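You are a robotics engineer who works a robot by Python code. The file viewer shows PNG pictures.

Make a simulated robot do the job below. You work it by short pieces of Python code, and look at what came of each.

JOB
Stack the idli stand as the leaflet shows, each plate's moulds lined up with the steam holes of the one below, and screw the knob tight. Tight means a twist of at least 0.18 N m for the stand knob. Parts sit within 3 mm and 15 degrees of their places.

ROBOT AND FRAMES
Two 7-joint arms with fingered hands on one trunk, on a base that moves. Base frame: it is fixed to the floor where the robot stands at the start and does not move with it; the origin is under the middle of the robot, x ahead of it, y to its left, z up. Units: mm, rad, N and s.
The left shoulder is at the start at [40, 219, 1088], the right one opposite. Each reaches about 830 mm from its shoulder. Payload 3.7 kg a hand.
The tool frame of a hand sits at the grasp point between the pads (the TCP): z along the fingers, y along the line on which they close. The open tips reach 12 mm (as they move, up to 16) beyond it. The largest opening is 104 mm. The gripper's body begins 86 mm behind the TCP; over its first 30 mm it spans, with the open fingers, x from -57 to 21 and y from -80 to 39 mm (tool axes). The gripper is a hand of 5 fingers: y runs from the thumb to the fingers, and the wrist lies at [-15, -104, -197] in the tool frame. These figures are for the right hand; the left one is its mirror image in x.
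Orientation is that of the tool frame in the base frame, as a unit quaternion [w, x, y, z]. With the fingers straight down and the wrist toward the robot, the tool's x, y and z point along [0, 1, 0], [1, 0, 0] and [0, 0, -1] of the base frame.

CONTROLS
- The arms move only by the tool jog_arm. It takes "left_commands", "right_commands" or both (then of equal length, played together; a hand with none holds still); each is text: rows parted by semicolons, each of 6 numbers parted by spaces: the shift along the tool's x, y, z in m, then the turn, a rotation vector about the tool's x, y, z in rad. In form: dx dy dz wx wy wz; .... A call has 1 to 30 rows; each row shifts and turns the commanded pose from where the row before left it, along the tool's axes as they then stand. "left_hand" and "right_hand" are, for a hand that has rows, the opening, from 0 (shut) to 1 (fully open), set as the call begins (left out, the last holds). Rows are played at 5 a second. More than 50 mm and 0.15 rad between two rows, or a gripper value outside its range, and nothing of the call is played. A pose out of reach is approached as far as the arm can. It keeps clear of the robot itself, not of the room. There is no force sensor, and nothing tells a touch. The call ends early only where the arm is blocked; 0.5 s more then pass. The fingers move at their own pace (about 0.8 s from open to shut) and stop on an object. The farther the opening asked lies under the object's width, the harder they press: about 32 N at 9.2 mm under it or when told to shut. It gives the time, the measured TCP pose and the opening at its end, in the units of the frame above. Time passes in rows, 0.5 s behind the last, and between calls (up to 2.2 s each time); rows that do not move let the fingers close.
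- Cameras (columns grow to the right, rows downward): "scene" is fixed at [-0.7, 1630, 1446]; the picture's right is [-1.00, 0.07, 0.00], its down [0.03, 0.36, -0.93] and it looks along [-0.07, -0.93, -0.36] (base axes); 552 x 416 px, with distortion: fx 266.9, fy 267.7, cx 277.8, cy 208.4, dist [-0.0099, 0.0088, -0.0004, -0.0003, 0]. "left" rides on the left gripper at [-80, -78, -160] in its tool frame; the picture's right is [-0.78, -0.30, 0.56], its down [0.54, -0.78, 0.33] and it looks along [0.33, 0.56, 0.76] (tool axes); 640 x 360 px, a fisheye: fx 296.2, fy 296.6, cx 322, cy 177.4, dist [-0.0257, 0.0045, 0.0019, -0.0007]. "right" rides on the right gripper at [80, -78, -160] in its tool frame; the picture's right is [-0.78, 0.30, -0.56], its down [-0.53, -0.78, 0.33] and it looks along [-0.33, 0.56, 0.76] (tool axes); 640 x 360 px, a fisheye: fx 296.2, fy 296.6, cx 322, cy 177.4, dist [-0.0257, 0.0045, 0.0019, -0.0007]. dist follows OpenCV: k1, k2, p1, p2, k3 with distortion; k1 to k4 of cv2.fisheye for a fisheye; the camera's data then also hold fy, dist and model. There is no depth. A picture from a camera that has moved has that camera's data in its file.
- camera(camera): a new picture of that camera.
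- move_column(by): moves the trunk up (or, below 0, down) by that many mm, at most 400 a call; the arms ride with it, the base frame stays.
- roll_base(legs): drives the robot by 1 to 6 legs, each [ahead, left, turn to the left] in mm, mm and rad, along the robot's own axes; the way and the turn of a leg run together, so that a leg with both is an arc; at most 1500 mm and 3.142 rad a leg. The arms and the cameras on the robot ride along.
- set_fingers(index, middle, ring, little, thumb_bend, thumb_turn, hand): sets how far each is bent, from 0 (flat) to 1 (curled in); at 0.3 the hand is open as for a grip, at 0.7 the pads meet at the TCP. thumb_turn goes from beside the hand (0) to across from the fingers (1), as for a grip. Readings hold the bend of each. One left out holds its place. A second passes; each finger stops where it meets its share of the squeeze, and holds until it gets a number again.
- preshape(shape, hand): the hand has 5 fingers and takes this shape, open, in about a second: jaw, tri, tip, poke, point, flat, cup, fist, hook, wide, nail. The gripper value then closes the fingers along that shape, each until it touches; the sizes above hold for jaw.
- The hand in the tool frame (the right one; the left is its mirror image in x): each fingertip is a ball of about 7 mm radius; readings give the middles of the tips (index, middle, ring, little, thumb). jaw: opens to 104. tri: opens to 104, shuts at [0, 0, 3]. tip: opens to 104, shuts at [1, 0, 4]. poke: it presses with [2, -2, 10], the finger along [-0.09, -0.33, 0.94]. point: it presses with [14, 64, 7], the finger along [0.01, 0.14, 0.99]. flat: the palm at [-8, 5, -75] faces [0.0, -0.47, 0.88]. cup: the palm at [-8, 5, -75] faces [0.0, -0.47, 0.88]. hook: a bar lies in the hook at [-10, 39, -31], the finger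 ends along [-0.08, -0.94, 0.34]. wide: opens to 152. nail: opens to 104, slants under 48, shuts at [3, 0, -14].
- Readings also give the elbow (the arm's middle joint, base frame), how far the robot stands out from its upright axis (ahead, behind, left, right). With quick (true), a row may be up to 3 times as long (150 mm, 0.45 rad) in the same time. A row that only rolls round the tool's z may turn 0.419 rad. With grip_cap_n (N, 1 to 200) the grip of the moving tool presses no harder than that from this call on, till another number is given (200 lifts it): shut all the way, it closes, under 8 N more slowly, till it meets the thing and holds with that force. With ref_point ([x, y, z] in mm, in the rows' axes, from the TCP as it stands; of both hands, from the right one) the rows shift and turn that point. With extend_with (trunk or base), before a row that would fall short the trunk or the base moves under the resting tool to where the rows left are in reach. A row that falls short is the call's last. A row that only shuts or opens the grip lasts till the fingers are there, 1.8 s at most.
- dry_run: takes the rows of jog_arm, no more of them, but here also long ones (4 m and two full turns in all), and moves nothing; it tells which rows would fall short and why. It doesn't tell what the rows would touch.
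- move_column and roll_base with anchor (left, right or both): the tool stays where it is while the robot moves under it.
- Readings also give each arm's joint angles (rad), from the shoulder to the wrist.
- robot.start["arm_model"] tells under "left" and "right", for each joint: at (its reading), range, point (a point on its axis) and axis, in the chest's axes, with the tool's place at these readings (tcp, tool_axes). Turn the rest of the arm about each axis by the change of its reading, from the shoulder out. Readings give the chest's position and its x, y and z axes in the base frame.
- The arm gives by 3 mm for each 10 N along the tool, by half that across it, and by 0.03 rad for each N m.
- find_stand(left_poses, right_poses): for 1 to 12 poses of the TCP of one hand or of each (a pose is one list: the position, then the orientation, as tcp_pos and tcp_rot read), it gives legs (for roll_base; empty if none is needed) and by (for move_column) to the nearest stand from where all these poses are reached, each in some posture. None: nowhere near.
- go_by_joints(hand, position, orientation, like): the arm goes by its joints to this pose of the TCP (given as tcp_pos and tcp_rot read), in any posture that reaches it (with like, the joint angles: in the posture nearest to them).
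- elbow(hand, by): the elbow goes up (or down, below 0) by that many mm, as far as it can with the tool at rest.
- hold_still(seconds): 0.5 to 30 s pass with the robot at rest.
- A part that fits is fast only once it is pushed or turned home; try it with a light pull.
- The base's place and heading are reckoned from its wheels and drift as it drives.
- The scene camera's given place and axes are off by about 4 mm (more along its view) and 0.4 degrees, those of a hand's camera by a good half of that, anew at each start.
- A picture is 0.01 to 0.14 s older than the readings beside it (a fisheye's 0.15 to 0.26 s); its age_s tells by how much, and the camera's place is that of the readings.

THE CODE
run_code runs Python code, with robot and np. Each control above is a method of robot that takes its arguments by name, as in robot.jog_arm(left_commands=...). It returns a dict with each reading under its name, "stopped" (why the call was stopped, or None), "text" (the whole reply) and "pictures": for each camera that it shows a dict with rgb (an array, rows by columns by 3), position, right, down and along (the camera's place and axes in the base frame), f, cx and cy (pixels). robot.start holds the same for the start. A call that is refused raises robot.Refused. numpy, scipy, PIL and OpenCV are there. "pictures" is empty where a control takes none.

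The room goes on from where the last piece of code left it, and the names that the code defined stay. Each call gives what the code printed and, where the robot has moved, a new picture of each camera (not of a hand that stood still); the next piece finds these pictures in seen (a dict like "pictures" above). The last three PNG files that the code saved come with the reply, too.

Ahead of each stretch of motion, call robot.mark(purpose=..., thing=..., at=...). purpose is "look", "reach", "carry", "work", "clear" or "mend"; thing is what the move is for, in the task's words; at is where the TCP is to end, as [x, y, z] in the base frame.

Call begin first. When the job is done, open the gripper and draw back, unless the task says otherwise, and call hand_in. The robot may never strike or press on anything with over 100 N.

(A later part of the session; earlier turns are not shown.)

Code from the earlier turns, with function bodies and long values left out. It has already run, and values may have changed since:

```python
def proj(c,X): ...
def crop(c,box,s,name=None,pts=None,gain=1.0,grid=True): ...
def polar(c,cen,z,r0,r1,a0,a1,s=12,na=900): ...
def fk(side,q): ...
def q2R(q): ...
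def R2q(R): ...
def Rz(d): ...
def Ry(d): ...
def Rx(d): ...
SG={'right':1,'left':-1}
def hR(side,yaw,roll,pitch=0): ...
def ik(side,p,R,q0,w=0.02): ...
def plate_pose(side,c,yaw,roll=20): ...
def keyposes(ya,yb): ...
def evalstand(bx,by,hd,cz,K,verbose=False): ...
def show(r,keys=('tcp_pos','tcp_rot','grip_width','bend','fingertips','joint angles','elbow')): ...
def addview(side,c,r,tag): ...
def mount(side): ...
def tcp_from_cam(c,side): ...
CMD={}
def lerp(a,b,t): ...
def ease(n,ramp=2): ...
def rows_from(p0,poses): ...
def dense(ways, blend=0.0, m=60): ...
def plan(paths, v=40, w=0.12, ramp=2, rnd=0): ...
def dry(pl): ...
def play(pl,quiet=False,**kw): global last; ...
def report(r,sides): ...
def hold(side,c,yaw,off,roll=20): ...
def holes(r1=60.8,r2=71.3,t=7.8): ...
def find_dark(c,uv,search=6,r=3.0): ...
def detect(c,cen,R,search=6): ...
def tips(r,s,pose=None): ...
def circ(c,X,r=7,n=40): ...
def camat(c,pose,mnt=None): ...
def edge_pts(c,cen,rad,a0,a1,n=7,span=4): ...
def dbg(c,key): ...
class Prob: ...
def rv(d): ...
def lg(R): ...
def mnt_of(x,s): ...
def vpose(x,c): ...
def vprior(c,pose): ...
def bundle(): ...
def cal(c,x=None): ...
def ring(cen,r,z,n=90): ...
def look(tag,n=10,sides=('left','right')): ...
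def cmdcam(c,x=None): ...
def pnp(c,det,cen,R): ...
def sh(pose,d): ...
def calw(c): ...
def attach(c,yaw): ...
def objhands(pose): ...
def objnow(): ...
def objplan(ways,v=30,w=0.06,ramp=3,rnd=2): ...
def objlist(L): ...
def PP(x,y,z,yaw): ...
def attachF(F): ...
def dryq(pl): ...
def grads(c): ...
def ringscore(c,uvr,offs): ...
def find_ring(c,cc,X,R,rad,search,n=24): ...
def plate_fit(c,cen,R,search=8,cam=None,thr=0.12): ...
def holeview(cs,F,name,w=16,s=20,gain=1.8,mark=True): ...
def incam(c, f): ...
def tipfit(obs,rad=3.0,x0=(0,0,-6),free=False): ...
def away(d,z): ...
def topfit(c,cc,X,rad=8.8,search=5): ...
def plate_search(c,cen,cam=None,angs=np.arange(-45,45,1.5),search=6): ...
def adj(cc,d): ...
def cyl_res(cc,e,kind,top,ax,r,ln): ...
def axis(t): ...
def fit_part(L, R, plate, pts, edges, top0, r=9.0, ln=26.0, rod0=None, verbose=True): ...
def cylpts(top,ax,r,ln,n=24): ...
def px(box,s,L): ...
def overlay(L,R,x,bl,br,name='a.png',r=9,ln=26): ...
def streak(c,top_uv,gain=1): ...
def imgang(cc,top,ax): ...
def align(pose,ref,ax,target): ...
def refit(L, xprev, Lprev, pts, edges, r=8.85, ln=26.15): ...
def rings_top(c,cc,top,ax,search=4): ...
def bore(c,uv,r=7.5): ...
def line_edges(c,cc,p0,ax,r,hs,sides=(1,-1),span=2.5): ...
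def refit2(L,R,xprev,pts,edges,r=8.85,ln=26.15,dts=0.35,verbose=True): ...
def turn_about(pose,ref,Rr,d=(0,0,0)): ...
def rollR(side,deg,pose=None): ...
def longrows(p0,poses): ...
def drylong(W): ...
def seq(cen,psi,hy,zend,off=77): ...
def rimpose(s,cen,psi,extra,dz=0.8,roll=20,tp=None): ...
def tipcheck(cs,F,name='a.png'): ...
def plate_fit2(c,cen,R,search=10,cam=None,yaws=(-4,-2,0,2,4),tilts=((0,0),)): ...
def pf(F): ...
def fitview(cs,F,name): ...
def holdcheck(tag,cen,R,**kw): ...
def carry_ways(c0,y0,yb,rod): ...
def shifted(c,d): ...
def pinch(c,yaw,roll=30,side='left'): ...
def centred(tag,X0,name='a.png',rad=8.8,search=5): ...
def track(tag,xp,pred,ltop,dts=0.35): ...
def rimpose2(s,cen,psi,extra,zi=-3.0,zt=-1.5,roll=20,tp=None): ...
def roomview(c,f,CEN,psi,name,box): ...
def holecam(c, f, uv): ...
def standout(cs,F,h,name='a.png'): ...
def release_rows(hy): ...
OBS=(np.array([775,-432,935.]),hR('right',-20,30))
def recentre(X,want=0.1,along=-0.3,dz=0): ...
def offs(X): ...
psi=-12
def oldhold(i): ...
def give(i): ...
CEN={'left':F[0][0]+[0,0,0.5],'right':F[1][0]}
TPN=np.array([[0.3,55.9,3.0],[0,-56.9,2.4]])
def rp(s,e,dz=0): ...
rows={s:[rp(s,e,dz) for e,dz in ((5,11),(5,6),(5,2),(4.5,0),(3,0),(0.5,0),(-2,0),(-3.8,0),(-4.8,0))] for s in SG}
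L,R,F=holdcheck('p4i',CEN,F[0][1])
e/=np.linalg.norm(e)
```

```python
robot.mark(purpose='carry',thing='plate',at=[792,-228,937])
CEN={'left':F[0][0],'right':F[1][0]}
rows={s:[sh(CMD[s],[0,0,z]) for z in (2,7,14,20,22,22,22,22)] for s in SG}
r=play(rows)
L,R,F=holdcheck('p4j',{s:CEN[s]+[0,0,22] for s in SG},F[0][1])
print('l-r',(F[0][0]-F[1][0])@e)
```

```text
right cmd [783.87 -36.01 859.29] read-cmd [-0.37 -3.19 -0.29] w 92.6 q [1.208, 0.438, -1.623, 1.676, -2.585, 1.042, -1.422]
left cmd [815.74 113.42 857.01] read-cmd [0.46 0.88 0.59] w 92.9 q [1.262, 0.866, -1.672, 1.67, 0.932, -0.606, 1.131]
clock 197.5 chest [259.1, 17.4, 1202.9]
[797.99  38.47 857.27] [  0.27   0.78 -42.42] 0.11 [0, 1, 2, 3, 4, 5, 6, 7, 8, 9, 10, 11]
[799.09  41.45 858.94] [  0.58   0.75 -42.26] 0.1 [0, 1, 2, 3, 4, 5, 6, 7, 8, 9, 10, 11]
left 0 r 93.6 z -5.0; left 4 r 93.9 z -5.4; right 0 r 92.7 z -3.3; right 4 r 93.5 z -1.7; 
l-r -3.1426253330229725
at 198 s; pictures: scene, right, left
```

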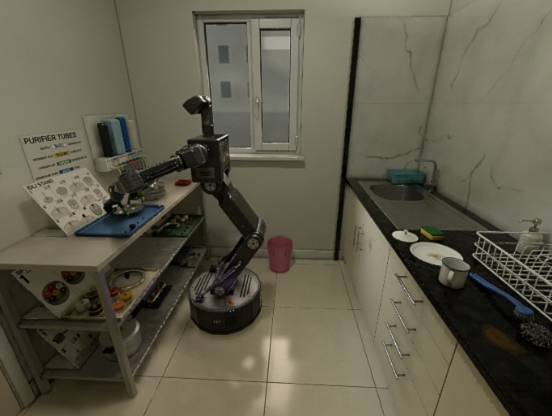

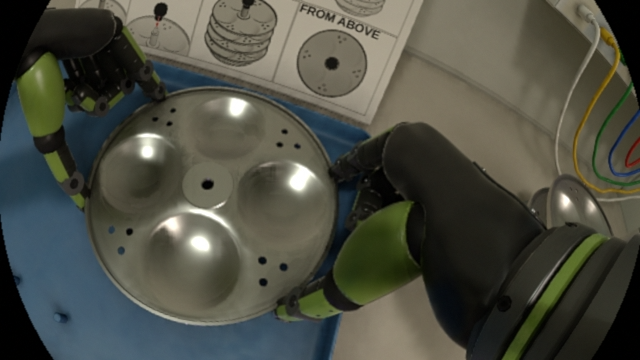

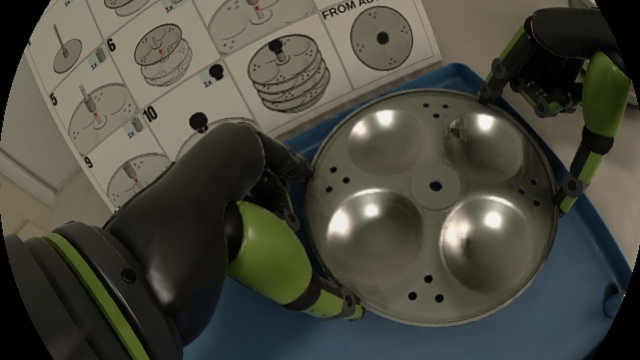

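```python
o=attachF(F); print(o)
RODP=(776.3,-305.8)
for yb in (-38.6,-39.5,-40.3):
    W=carry_ways(o[0],o[1][2],yb,RODP); W[-1]=PP(RODP[0],RODP[1],985,yb)
    pl=objplan(W,v=36,w=0.06,ramp=4,rnd=1)
    print(yb,len(pl['left']),dryq(pl))
    Wd=W+[PP(RODP[0],RODP[1],935,yb)]
    pd=objplan(Wd,v=45,w=0.1,ramp=1,rnd=0); print('   down',len(pd['left']),dryq(pd))
```

```text
(array([798.54,  39.96, 858.11]), array([  0.43,   0.77, -42.34]))
-38.6 18 every row is in reach
   down 13 every row is in reach
-39.5 18 every row is in reach
   down 13 every row is in reach
-40.3 18 every row is in reach
   down 13 every row is in reach
at 198 s; pictures: scene
```

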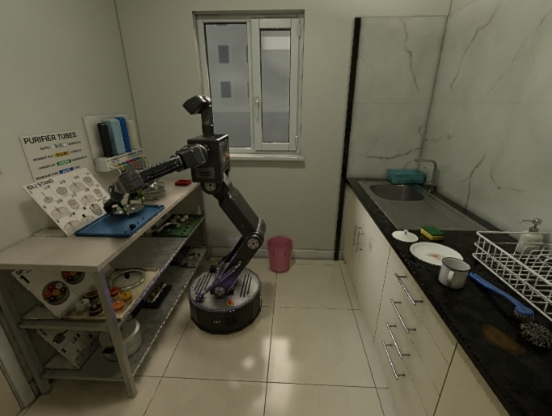

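```python
yb=-39.2
W=carry_ways(o[0],o[1][2],yb,RODP); W[1]=PP(794,15,975,o[1][2]+(yb-o[1][2])*0.35); W[-1]=PP(RODP[0],RODP[1],985,yb)
pl=objplan(W,v=36,w=0.06,ramp=4,rnd=1)
for s in SG: pl[s]+=[pl[s][-1]]*2
r=play(pl)
L,R,F=holdcheck('p4k',np.r_[RODP,985],Rz(yb))
holeview((L,R),F,'a.png'); holeview((L,R),F,'b.png',mark=False)
```

```text
right cmd [ 765.79 -382.44  986.92] read-cmd [ 0.61 -5.76 -0.92] w 92.9 q [1.386, 1.223, -1.447, 1.63, -1.676, 0.801, -2.571]
left cmd [ 789.46 -231.52  983.22] read-cmd [ 0.44 -1.68 -0.12] w 91.1 q [1.477, -0.063, -1.574, 1.227, 0.888, -1.077, 1.534]
clock 201.8 chest [257.9, 13.4, 1205.3]
[ 774.87 -308.37  984.35] [ -0.54  -0.71 -38.63] 0.13 [0, 1, 2, 3, 4, 7, 8, 9, 10, 11]
[ 774.29 -304.28  984.51] [ -0.38  -0.49 -38.23] 0.17 [0, 1, 2, 3, 4, 5, 6, 7, 8, 9, 10, 11]
left 0 r 92.5 z -5.6; left 4 r 92.9 z -4.5; right 0 r 93.0 z -3.2; right 4 r 93.0 z -1.4;
at 202 s; pictures: scene, right, left, a.png, b.png
```

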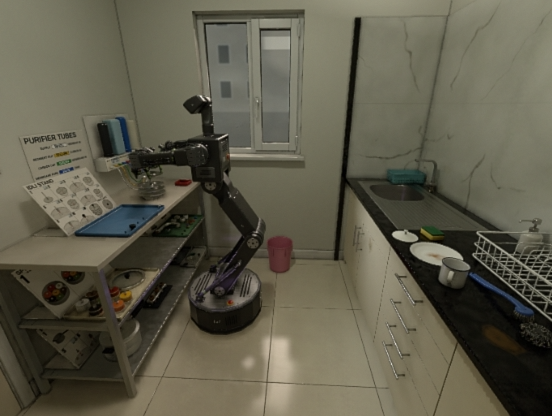

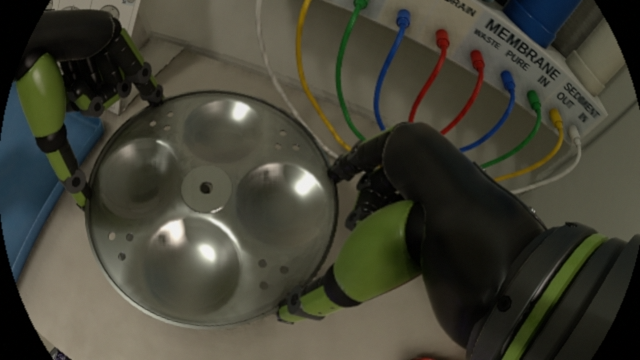

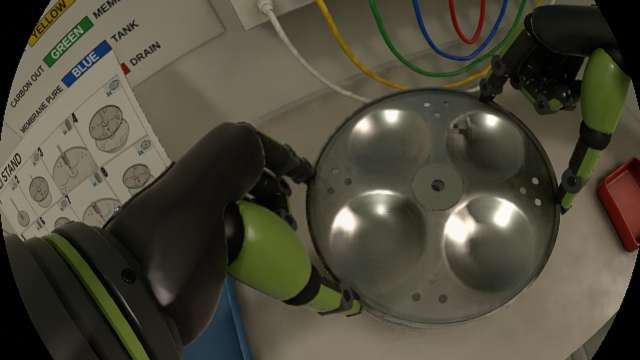

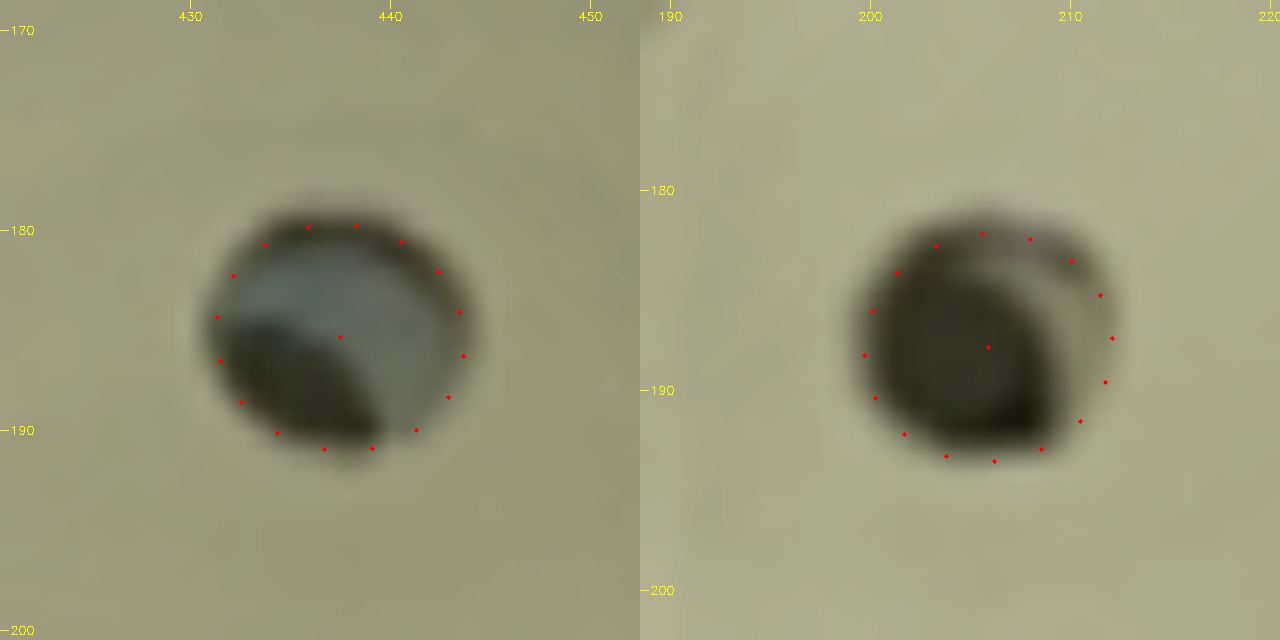

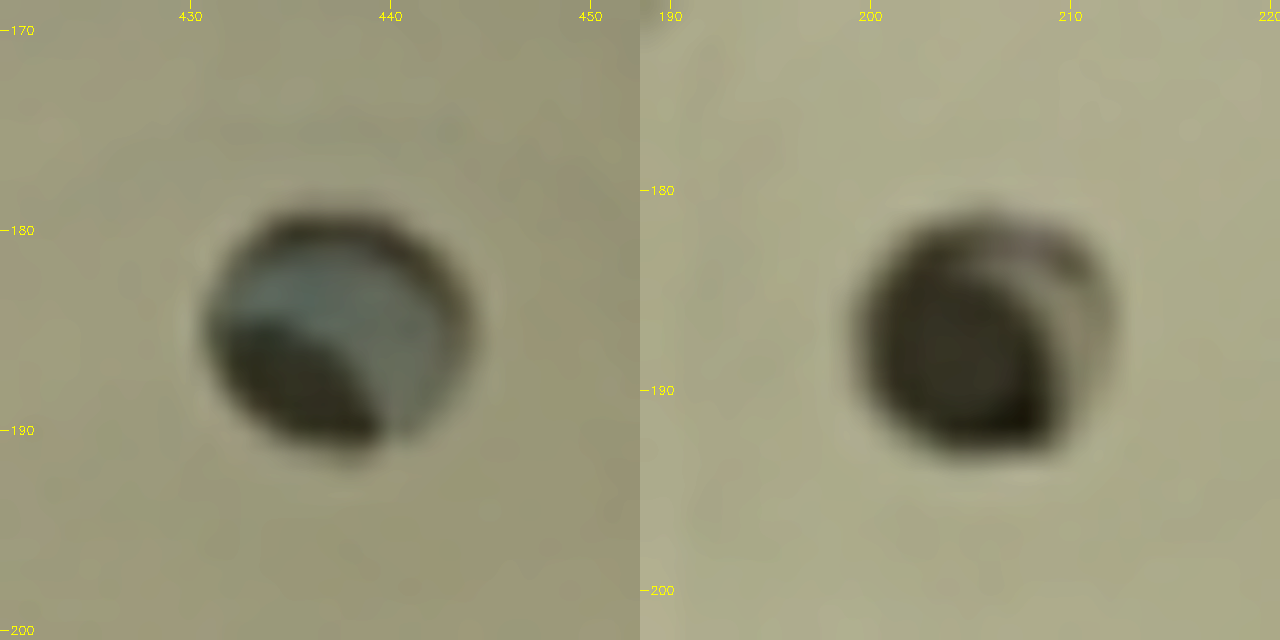

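```python
eL=edge_pts(L,(433.2,190.3),5.8,-100,-15,7,span=1.8); eR=edge_pts(R,(203.8,189.8),5.5,-80,5,7,span=1.8)
print(eL,eR)
hl=px((421,169),20,[(340,331)])[0]; hr=px((189,171),20,[(988-640,337)])[0]
print(hl,hr,[proj(cmdcam(c),f[0]+[0,0,1.5])[0] for c,f in zip((L,R),F)])
print(tipfit([(incam(L,F[0]),eL),(incam(R,F[1]),eR)],3.8))
xx,_=tipfit([(holecam(L,F[0],hl),eL),(holecam(R,F[1],hr),eR)],3.8); print(xx,_)
print(tipfit([(holecam(L,F[0],hl),eL),(holecam(R,F[1],hr),eR)],3.5))
```

```text
[[432.19 184.59]
 [433.62 184.52]
 [434.99 184.89]
 [436.21 185.58]
 [437.42 186.32]
 [438.35 187.42]
 [439.09 188.72]] [[204.72 184.58]
 [206.09 184.69]
 [207.27 185.41]
 [208.24 186.39]
 [208.85 187.62]
 [209.23 188.92]
 [209.38 190.29]]
[437.5  185.05] [205.9  187.35] [array([437.63, 184.77]), array([205.83, 187.3 ])]
(array([ 0.86,  2.19, -4.33]), np.float64(0.1022621683063605))
[ 0.71  2.16 -3.86] 0.1253947839555061
(array([ 0.88,  1.91, -3.74]), np.float64(0.1311007802209394))
at 202 s; pictures: none, as the robot has not moved
```

```python
d=np.array([0.8,2.1,-0.8])
rows={s:[sh(CMD[s],d*0.6)]+[sh(CMD[s],d)]*4 for s in SG}
r=play(rows)
L,R,F=holdcheck('p4l',{c['side']:f[0]+d for c,f in zip((L,R),F)},F[0][1])
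holeview((L,R),F,'a.png')
```

```text
right cmd [ 766.59 -380.34  986.12] read-cmd [-2.29 -5.96 -1.02] w 89.5 q [1.384, 1.222, -1.447, 1.634, -1.681, 0.799, -2.564]
left cmd [ 790.26 -229.42  982.42] read-cmd [ 1.14 -0.58  0.98] w 91.6 q [1.477, -0.058, -1.573, 1.227, 0.888, -1.075, 1.531]
clock 203.1 chest [257.9, 13.4, 1205.3]
[ 774.2  -305.36  983.65] [  0.14   0.8  -39.16] 0.11 [0, 2, 3, 4, 7, 8, 9, 10, 11]
[ 776.16 -302.07  984.88] [  0.31   0.78 -38.82] 0.16 [0, 1, 2, 3, 4, 5, 6, 8, 9, 10, 11]
left 0 r 92.8 z -5.7; left 4 r 93.8 z -5.1; right 0 r 92.7 z -2.2; right 4 r 94.0 z -0.7;
at 203 s; pictures: scene, right, a.png
```

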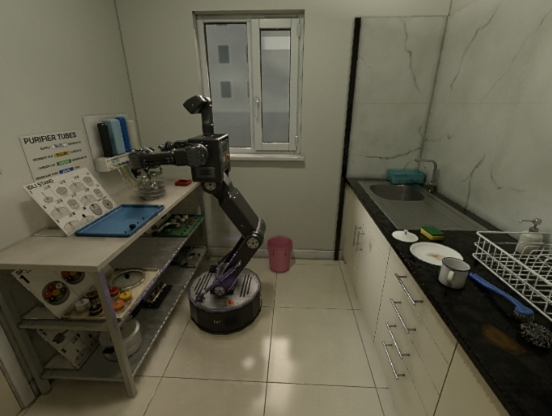

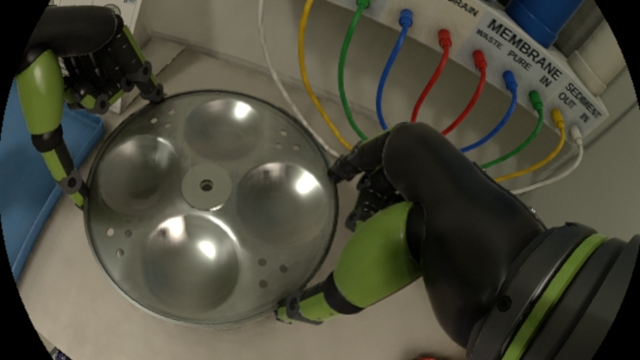

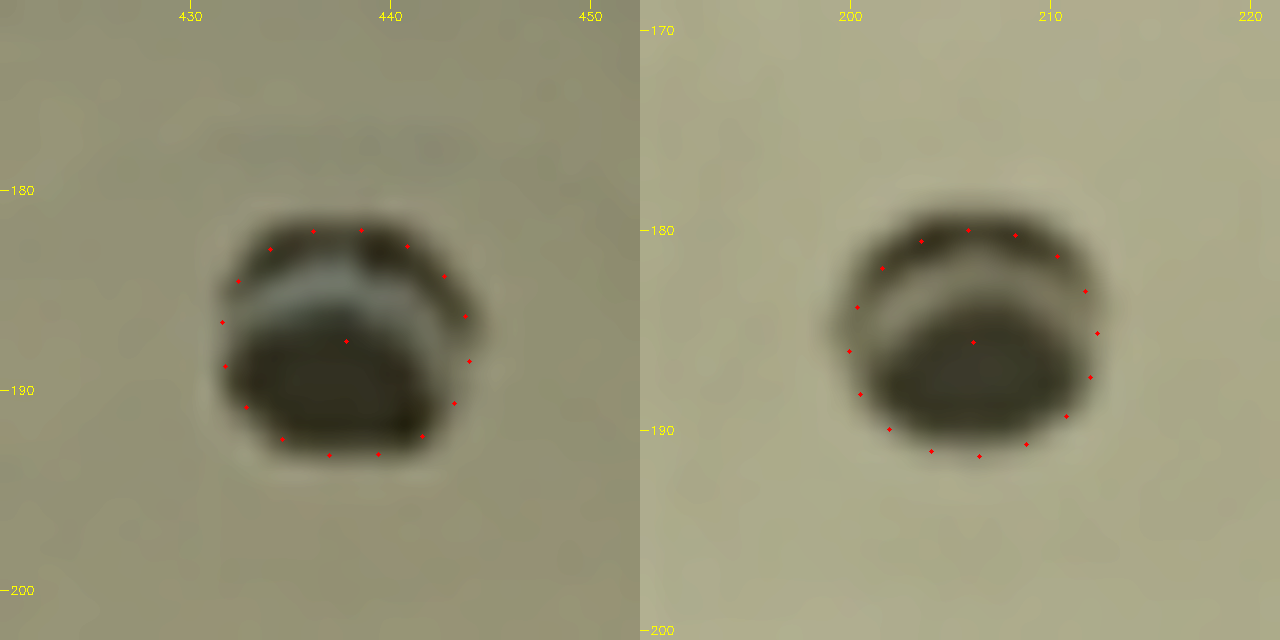

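```python
eL=edge_pts(L,(436.6,191.3),5.6,-135,-25,8,span=1.5); eR=edge_pts(R,(206.8,188.6),5.5,-150,-35,8,span=1.5)
print(eL,eR)
hl=px((421,171),20,[(345,336)])[0]; hr=px((190,169),20,[(971-640,328)])[0]
print(hl,hr,[proj(cmdcam(c),f[0]+[0,0,1.5])[0] for c,f in zip((L,R),F)])
print(tipfit([(incam(L,F[0]),eL),(incam(R,F[1]),eR)],3.8))
xx,_=tipfit([(holecam(L,F[0],hl),eL),(holecam(R,F[1],hr),eR)],3.8); print(xx,_)
print(tipfit([(holecam(L,F[0],hl),eL),(holecam(R,F[1],hr),eR)],3.5))
```

```text
[[432.78 187.48]
 [434.06 186.76]
 [435.36 186.15]
 [436.81 185.7 ]
 [438.29 186.06]
 [439.53 186.88]
 [440.77 187.71]
 [441.58 188.98]] [[202.38 186.05]
 [203.35 184.98]
 [204.56 184.24]
 [205.87 183.69]
 [207.3  183.62]
 [208.65 184.06]
 [209.79 184.85]
 [210.98 185.67]]
[437.75 187.3 ] [206.05 184.9 ] [array([437.91, 187.01]), array([206.1 , 185.05])]
(array([ 0.27,  0.12, -4.33]), np.float64(0.10025028344673019))
[ 0.19 -0.05 -4.16] 0.12420486734051196
(array([ 0.23, -0.06, -3.57]), np.float64(0.10408702585844817))
at 203 s; pictures: none, as the robot has not moved
```

```python
rows={s:[sh(CMD[s],[0.2,0,-z]) for z in (1.5,3.5,6,9,12,12,12)] for s in SG}
r=play(rows)
L,R,F=holdcheck('p4m',{c['side']:f[0]+[0,0,-12] for c,f in zip((L,R),F)},F[0][1])
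holeview((L,R),F,'a.png',w=22,s=14,gain=1.5)
```

```text
right cmd [ 766.79 -380.34  974.12] read-cmd [-1.79 -6.26  0.68] w 90.3 q [1.363, 1.216, -1.454, 1.625, -1.686, 0.773, -2.567]
left cmd [ 790.46 -229.42  970.42] read-cmd [ 0.14 -1.28  2.08] w 91.8 q [1.456, -0.061, -1.581, 1.218, 0.871, -1.059, 1.534]
clock 205.0 chest [257.6, 13.5, 1205.3]
[ 775.28 -305.16  971.58] [ -0.37  -0.07 -38.92] 0.15 [0, 1, 2, 3, 4, 6, 7, 8, 9, 10, 11]
[ 776.75 -302.03  972.7 ] [ -0.38   0.29 -38.73] 0.11 [1, 2, 3, 4, 5, 6, 7, 8, 9, 10, 11]
left 0 r 92.1 z -5.8; left 4 r 92.4 z -4.9; right 0 r 93.3 z -3.0; right 4 r 93.5 z -2.3;
at 205 s; pictures: scene, right, left, a.png
```

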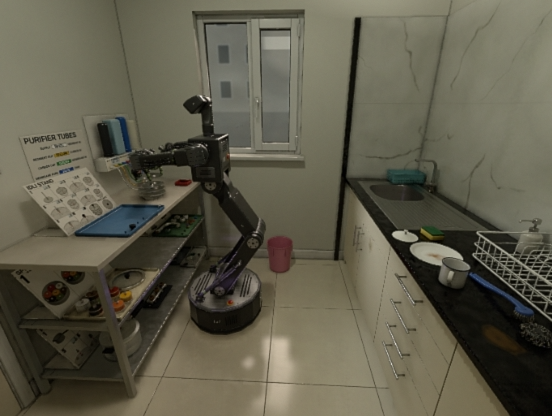

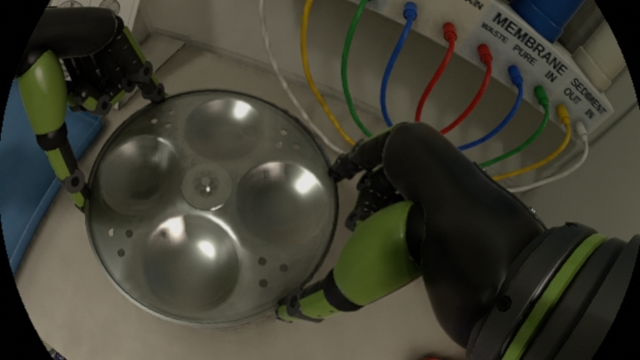

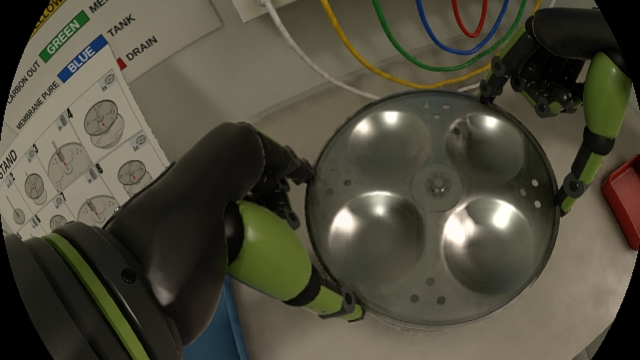

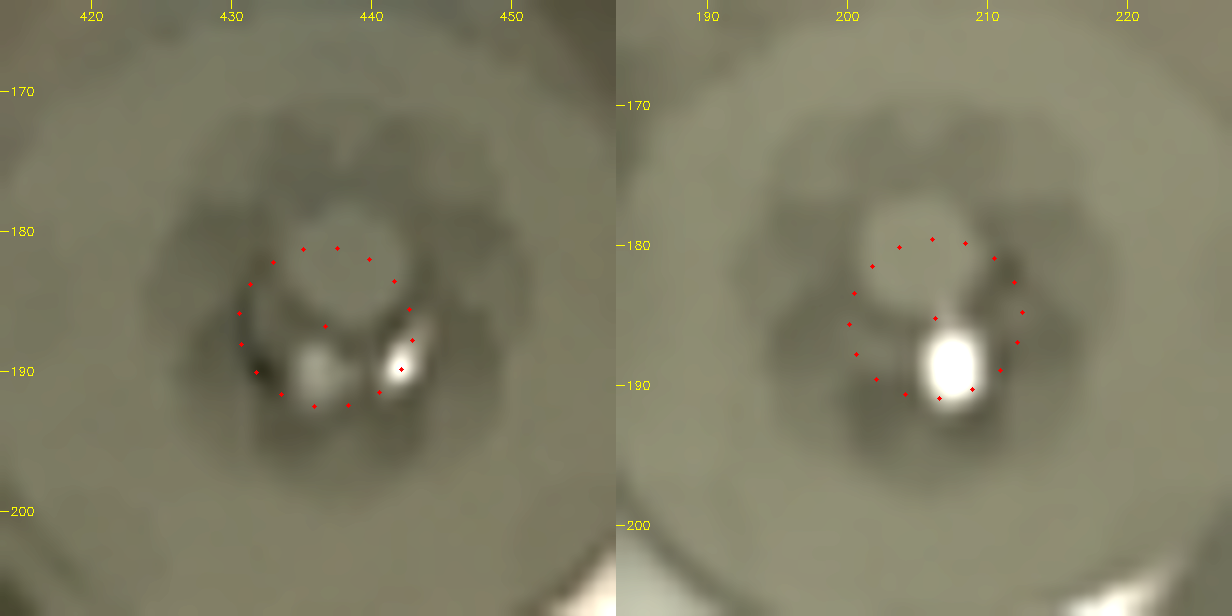

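```python
T={s:sh(CMD[s],[0,0,-34.8]) for s in SG}
pl=plan({s:[T[s]] for s in SG},v=8,ramp=3)
for s in SG: pl[s]+=[T[s]]*2
r=play(pl)
L,R,F=holdcheck('p4n',{c['side']:f[0]+[0,0,-34] for c,f in zip((L,R),F)},F[0][1])
standout((L,R),F,29,'a.png')
```

```text
right cmd [ 766.79 -380.34  939.32] read-cmd [-3.19 -6.46  0.68] w 94.2 q [1.302, 1.201, -1.485, 1.597, -1.707, 0.684, -2.574]
left cmd [ 790.46 -229.42  935.62] read-cmd [ 1.64 -1.98  1.88] w 93.8 q [1.415, -0.072, -1.649, 1.183, 0.836, -0.988, 1.574]
clock 207.5 chest [259.5, 13.4, 1205.3]
[ 775.49 -304.94  937.67] [  0.22   0.05 -39.75] 0.13 [1, 2, 3, 4, 5, 6, 7, 8, 9, 11]
[ 777.44 -302.81  939.73] [  0.49   0.25 -39.65] 0.16 [0, 1, 3, 4, 5, 6, 7, 8, 9, 10, 11]
left 0 r 92.5 z -6.9; left 4 r 92.2 z -6.6; right 0 r 93.9 z -3.3; right 4 r 93.5 z -2.8;
at 207 s; pictures: scene, right, left, a.png
```

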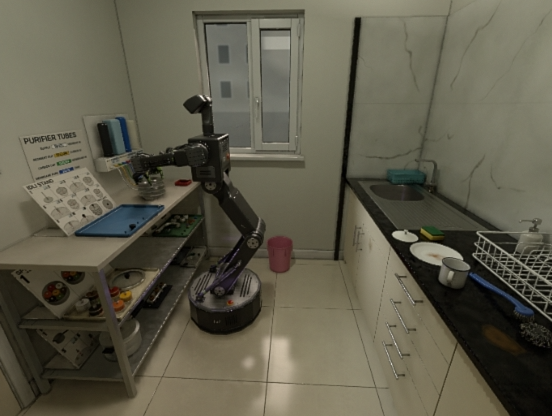

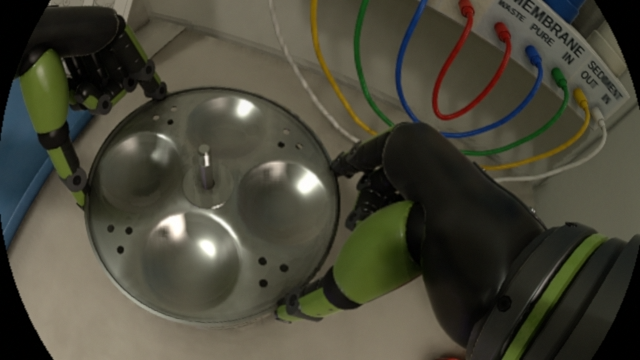

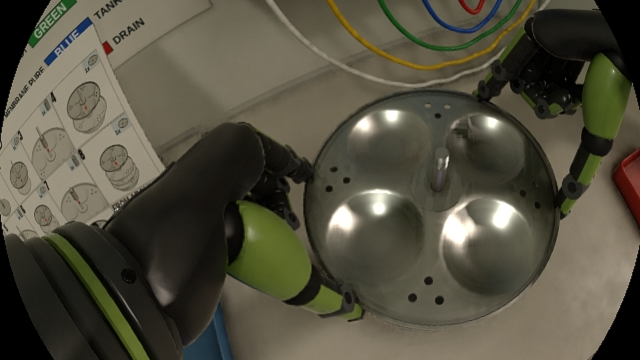

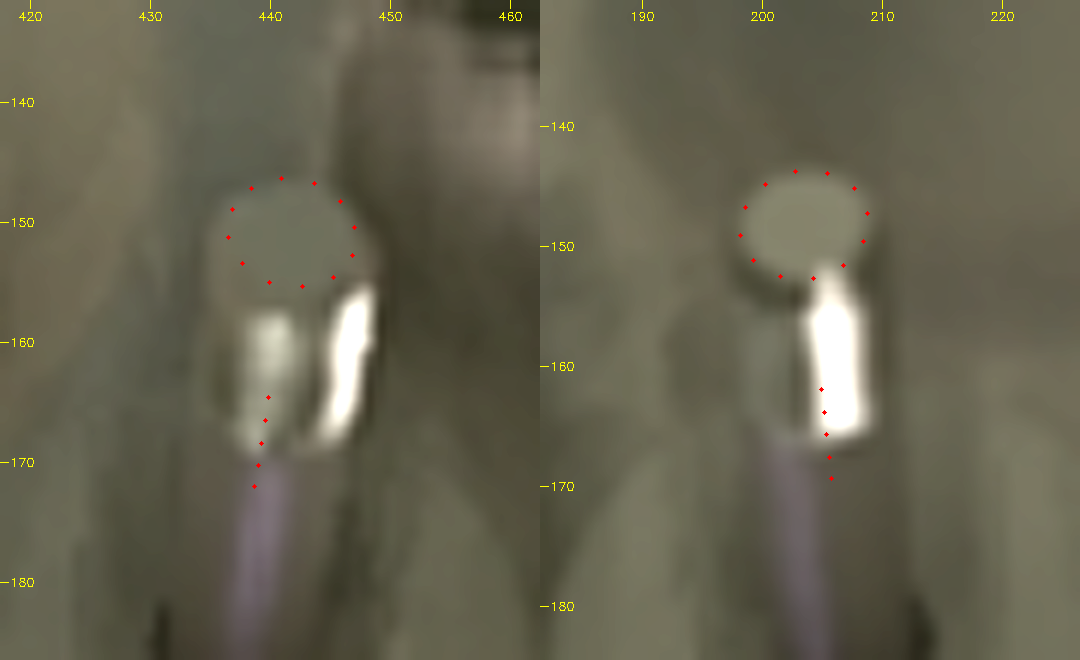

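```python
for nm in ('L49','L52','L53'):
    c=globals()[nm]; print(nm,topfit(c,cmdcam(c),np.array([633,-30,849.9]),8.8,6))
print(OBS)
hy=-12+(yb+42.34); print(hy)
RR=release_rows(hy)
S1=np.array([633.2,-30.0,849.9])
HV=pinch(S1+[0,0,14],-53)
save=dict(CMD); CMD.update(RR[-1])
WL=[(np.array([770,-165,965.]),hR('left',-18,23)),(np.array([690,-70,935.]),hR('left',-42,28)),sh(HV,[2,2,22]),HV]
ob=(np.array([775,-432,935.]),hR('right',-20,30))
WR=[lerp(CMD['right'],ob,t) for t in (0.5,1,1,1)]; WR[0]=sh(WR[0],[0,-6,4])
pl=plan({'left':WL,'right':WR},v=40,ramp=3,rnd=1)
CMD.update(save)
full={s:[q[s] for q in RR]+pl[s]+[pl[s][-1]]*2 for s in SG}
for a_,b_ in zip(full['left'],full['right']): print(a_[0].round(0),b_[0].round(0))
print(dryq(full))
```

```text
L49 (array([632.08, -28.21, 849.9 ]), array([354.48, 209.24]), np.float64(0.9729564007231359))
L52 (array([633.52, -29.11, 849.9 ]), array([355.51, 195.18]), np.float64(1.020421515394493))
L53 (array([634.07, -28.99, 849.9 ]), array([353.32, 195.57]), np.float64(0.998212607998066))
(array([ 775., -432.,  935.]), array([[ 0.3 ,  0.94,  0.17],
       [ 0.81, -0.34,  0.47],
       [ 0.5 ,  0.  , -0.87]]))
-8.86
[ 791. -227.  935.] [ 766. -382.  938.]
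[ 791. -223.  934.] [ 766. -386.  938.]
[ 792. -218.  935.] [ 765. -392.  938.]
[ 793. -212.  940.] [ 764. -398.  943.]
[ 794. -209.  951.] [ 764. -401.  954.]
[ 789. -199.  954.] [ 765. -406.  953.]
[ 780. -184.  958.] [ 767. -413.  951.]
[ 767. -163.  961.] [ 769. -421.  948.]
[ 748. -139.  957.] [ 771. -425.  945.]
[ 727. -114.  949.] [ 772. -428.  941.]
[705. -89. 940.] [ 774. -430.  938.]
[683. -66. 927.] [ 775. -432.  936.]
[661. -46. 909.] [ 775. -432.  935.]
[644. -34. 892.] [ 775. -432.  935.]
[637. -29. 878.] [ 775. -432.  935.]
[635. -29. 867.] [ 775. -432.  935.]
[635. -29. 867.] [ 775. -432.  935.]
[635. -29. 867.] [ 775. -432.  935.]
every row is in reach
at 207 s; pictures: scene
```

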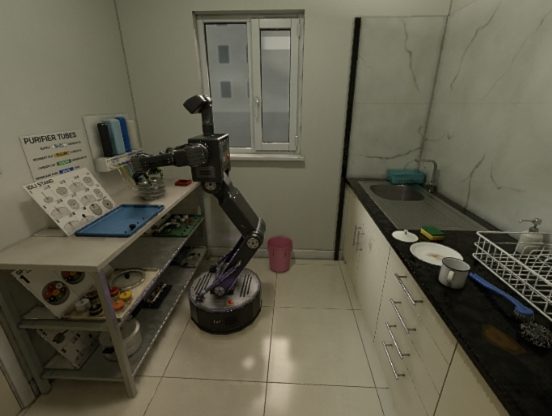

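```python
robot.mark(purpose='clear',thing='plate',at=[794,-209,951])
r=play({s:full[s][:5] for s in SG},quiet=True)
robot.mark(purpose='reach',thing='spacer',at=[635,-29,848])
r=play({s:full[s][5:] for s in SG},left_hand=0.22,right_hand=1.0,grip_cap_n=200)
L,X=centred('s4a',S1,'a.png',search=7)
Rr,=look('s4a',8,('right',)); f=plate_fit2(Rr,np.array([775.5,-306,940.]),Rz(-39.5)); pf([f])
```

```text
right cmd [ 775. -432.  935.] read-cmd [-2.2 -1.5 -0.9] w 96.0 q [1.211, 1.241, -1.44, 1.461, -1.485, 0.55, -2.621]
left cmd [635.11 -29.44 866.52] read-cmd [ 1.29 -2.16  0.68] w 18.3 q [1.201, 0.705, -1.688, 1.869, 1.41, -0.532, 0.456]
clock 212.3 chest [258.2, 16.1, 1205.1]
top [633.92 -27.56 849.9 ] [330.42 241.98] 0.53 along -1.52 across(+ to palm) 2.04 tips mid [-0.11 -0.02 -0.58]
[ 776.95 -306.66  940.54] [  1.22  -0.17 -35.72] 0.26 [0, 2, 3, 4, 5, 6, 7, 9, 10, 11]
at 213 s; pictures: scene, right, left, a.png
```

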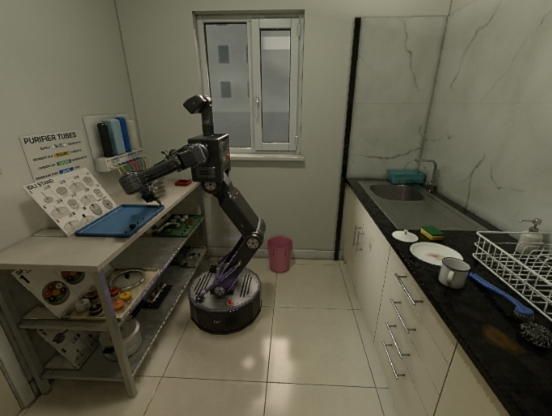

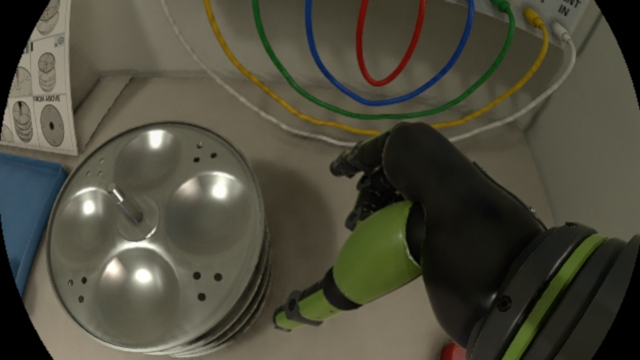

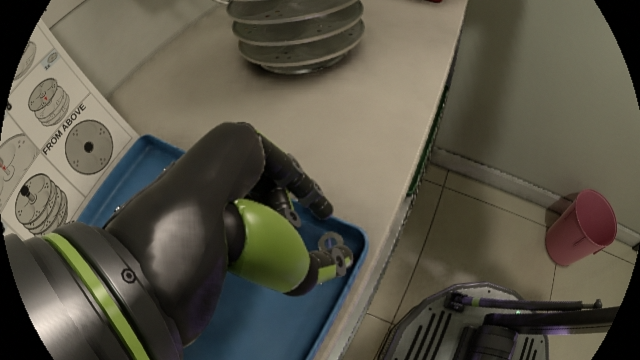

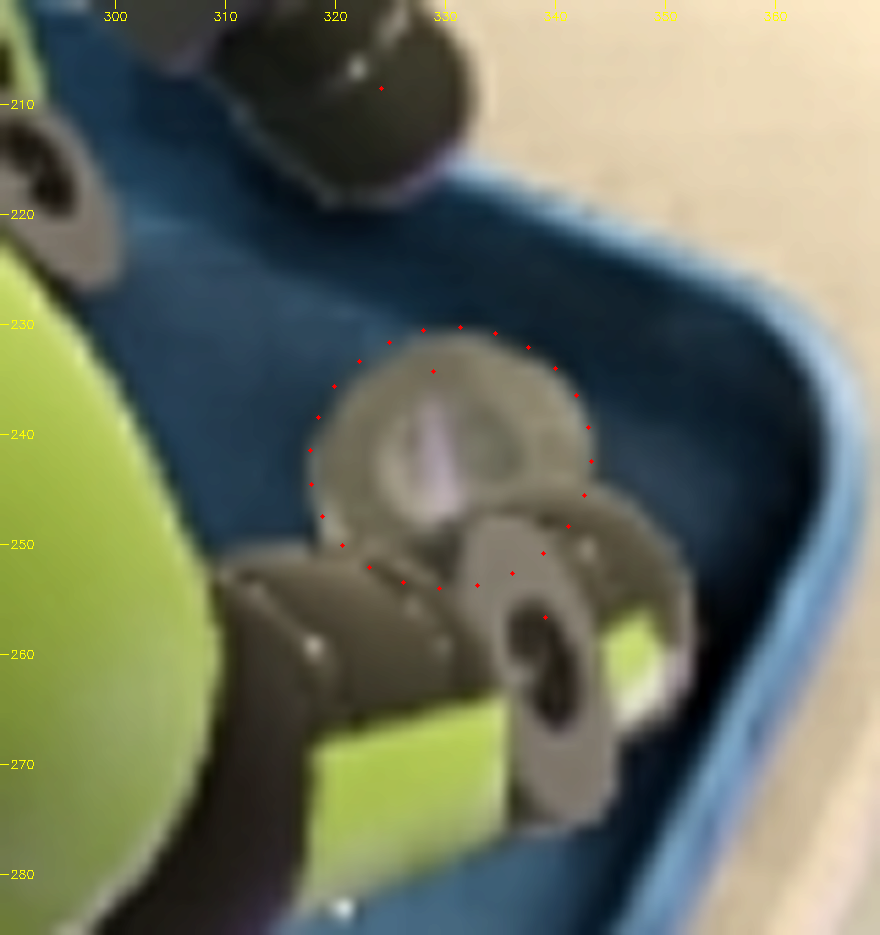

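```python
a=CMD['left'][1][:,1]; n=np.cross([0,0,1.],a); al,ac=offs(X)
c=a*(al+0.2)+n*(ac-0.1); T0=sh(CMD['left'],c)
rows=[sh(CMD['left'],c*0.7+[0,0,-1.5]),sh(T0,[0,0,-4]),sh(T0,[0,0,-9]),sh(T0,[0,0,-14]),sh(T0,[0,0,-17.5])]+[sh(T0,[0,0,-18.7])]*3
r=play({'left':rows})
L,X=centred('s4b',X,'a.png')
```

```text
left cmd [635.87 -27.22 847.82] read-cmd [2.33 0.32 2.88] w 18.3 q [1.166, 0.702, -1.695, 1.833, 1.421, -0.506, 0.405]
clock 216.8 chest [258.1, 16.1, 1205.1]
top [633.15 -28.61 849.9 ] [332.26 227.72] 0.88 along 0.18 across(+ to palm) -1.15 tips mid [-0.11 -0.02 -0.58]
at 217 s; pictures: scene, left, a.png
```

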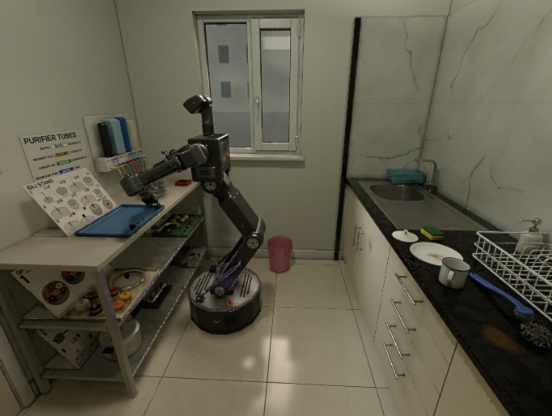

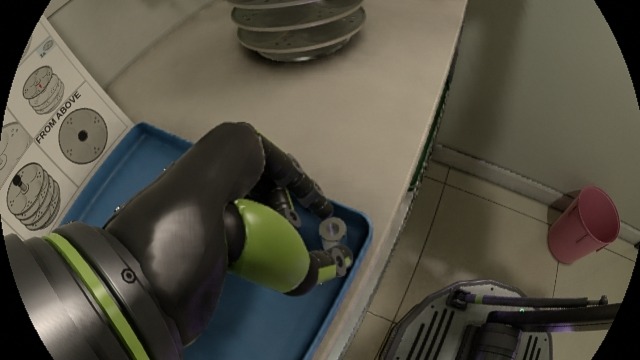

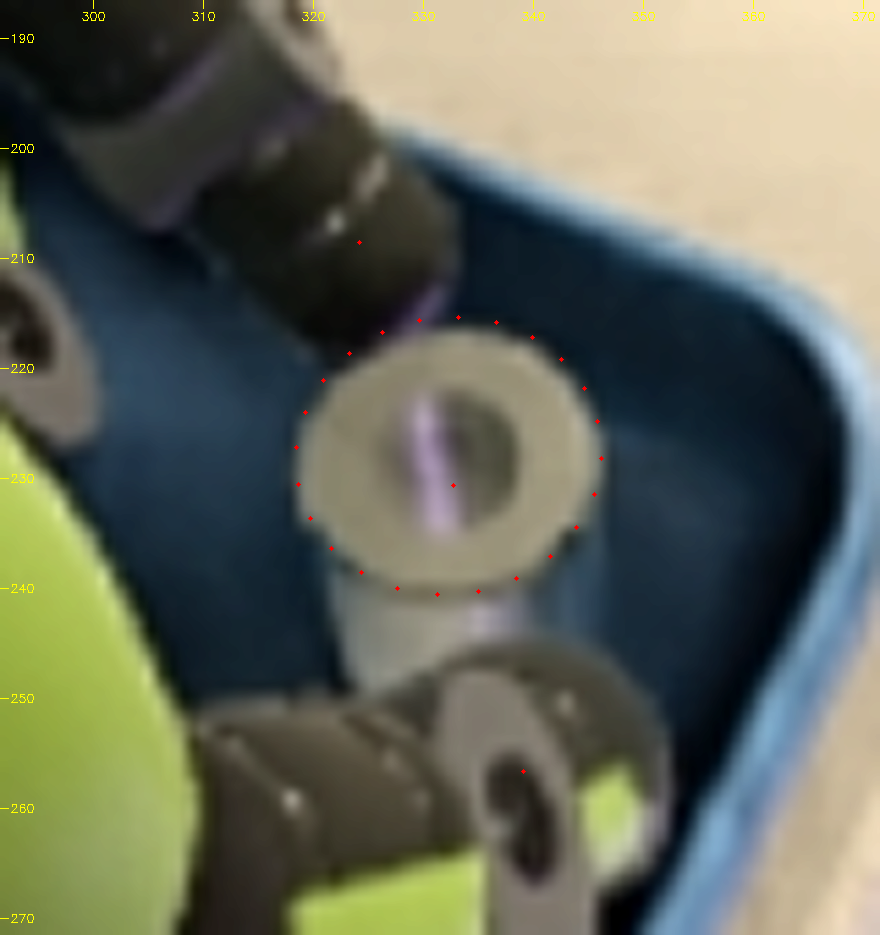

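```python
T=sh(CMD['left'],-n*0.95+[0,0,-0.3])
r=play({'left':[T]*4})
L,X=centred('s4c',X,'a.png')
```

```text
left cmd [635.11 -27.79 847.52] read-cmd [1.29 0.09 1.68] w 21.2 q [1.164, 0.7, -1.696, 1.834, 1.412, -0.504, 0.412]
clock 220.0 chest [258.2, 16.3, 1205.1]
top [633.42 -28.71 849.9 ] [330.48 227.75] 0.83 along 0.42 across(+ to palm) -0.04 tips mid [-0.11 -0.02 -0.58]
at 220 s; pictures: scene, a.png
```

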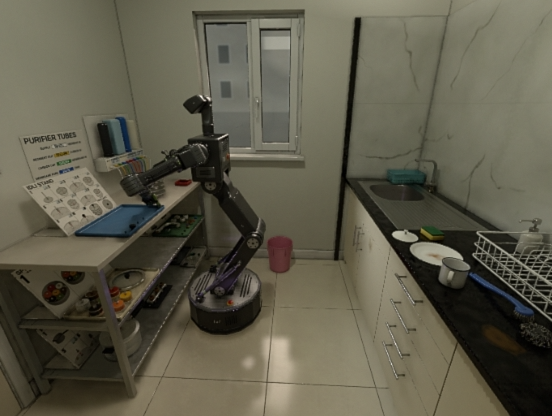

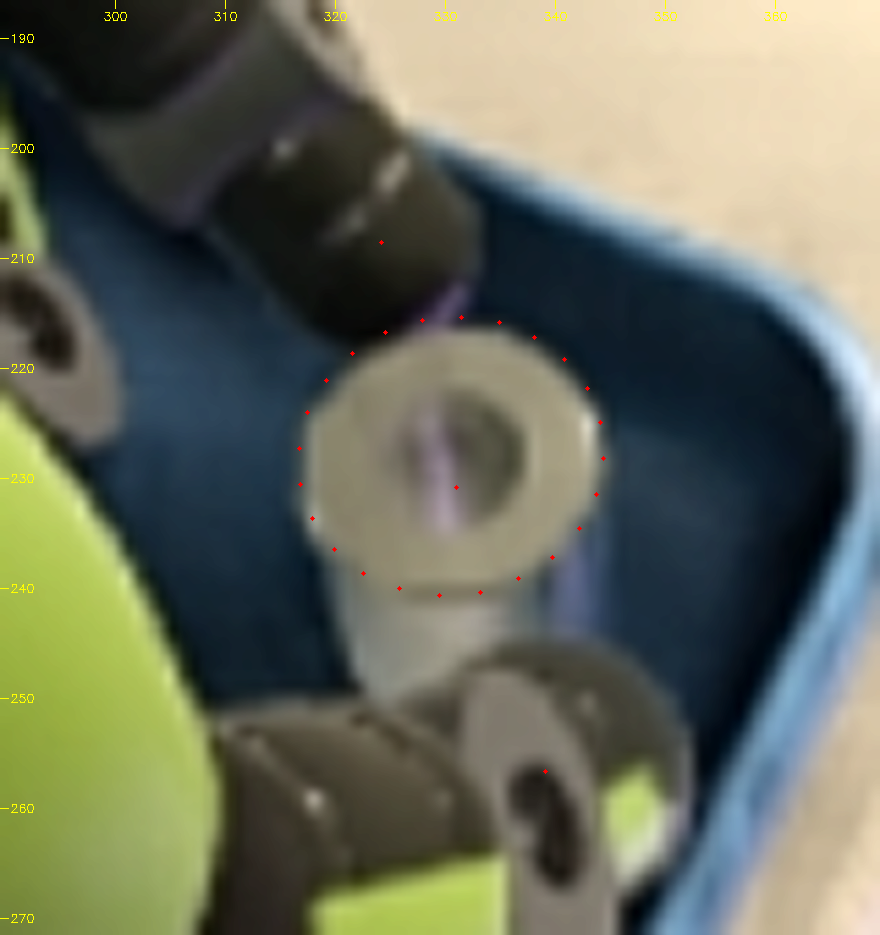

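```python
r=play({'left':[CMD['left']]*5},left_hand=0.0,grip_cap_n=5)
L,X=centred('s4d',X,'a.png')
```

```text
left cmd [635.11 -27.79 847.52] read-cmd [ 1.19 -0.11  1.58] w 15.6 q [1.164, 0.698, -1.696, 1.834, 1.412, -0.504, 0.412]
clock 223.7 chest [258.2, 16.1, 1205.1]
top [634.84 -29.18 849.9 ] [328.65 226.53] 0.88 along 1.65 across(+ to palm) 0.81 tips mid [ 0.03 -0.6   0.02]
at 224 s; pictures: scene, left, a.png
```

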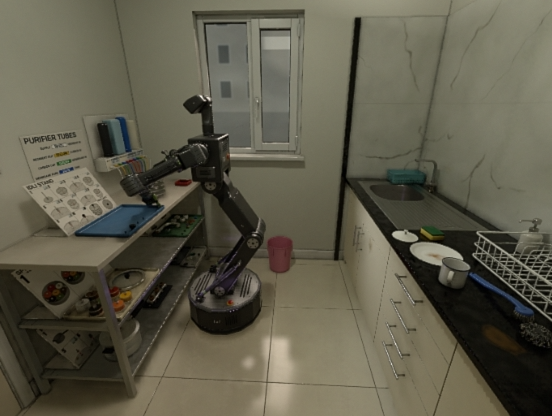

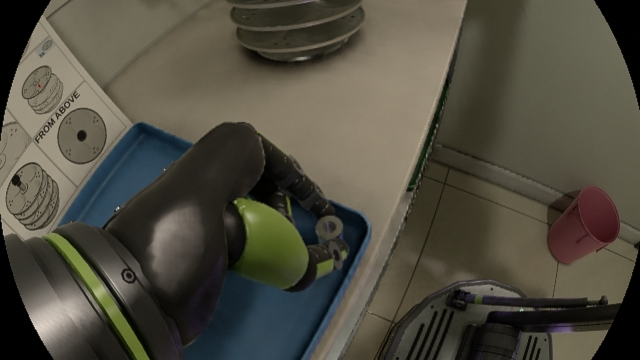

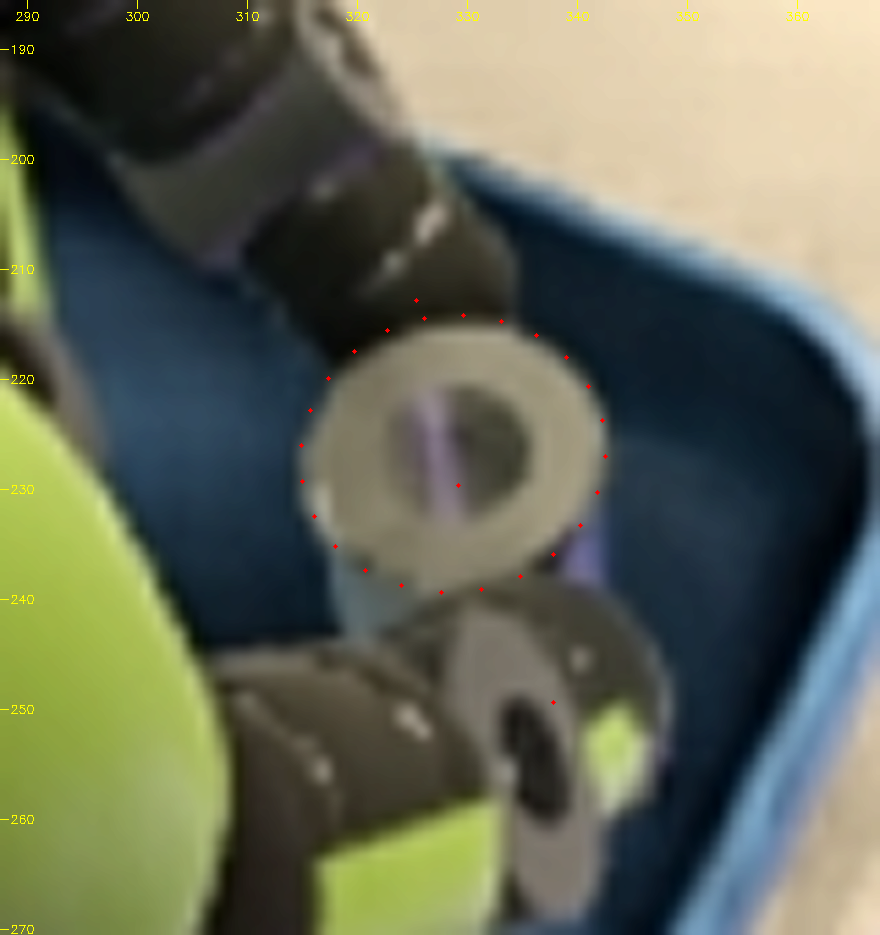

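```python
robot.mark(purpose='carry',thing='spacer',at=[777,-305,965])
up=[sh(CMD['left'],[0,0,z]) for z in (3,10,20,32)]
save=dict(CMD); CMD['left']=up[-1]
W=[pinch([645,-28,915],-50),pinch([700,-50,975],-36),pinch([768,-225,1007],-16),pinch([776,-283,1006],-14)]
pl=plan({'left':W},v=44,ramp=3,rnd=2); CMD.update(save)
rows=up+pl['left']+[pl['left'][-1]]*2
for q in rows: print(q[0].round(0),end=' ')
print(dryq({'left':rows}))
r=play({'left':rows})
L,R=look('s4e',12)
bR=(25,115,145,245); bL=(300,195,410,305)
crop(R,bR,9,'a.png',gain=1.8); crop(L,bL,10,'b.png',gain=1.8)
```

```text
[635. -28. 851.] [635. -28. 858.] [635. -28. 868.] [635. -28. 880.] [640. -28. 894.] [649. -30. 912.] [665. -36. 934.] [685. -49. 957.] [705. -72. 975.] [ 722. -105.  987.] [ 738. -142.  995.] [ 752. -180. 1001.] [ 764. -216. 1006.] [ 771. -245. 1009.] [ 775. -266. 1009.] [ 777. -281. 1009.] [ 777. -281. 1009.] [ 777. -281. 1009.] every row is in reach
left cmd [ 777.13 -281.36 1008.62] read-cmd [ 0.17 -1.44  0.18] w 16.6 q [1.464, -0.117, -1.515, 1.145, 0.951, -0.918, 1.471]
clock 227.9 chest [257.7, 14.2, 1204.8]
at 229 s; pictures: scene, left, a.png, b.png
```

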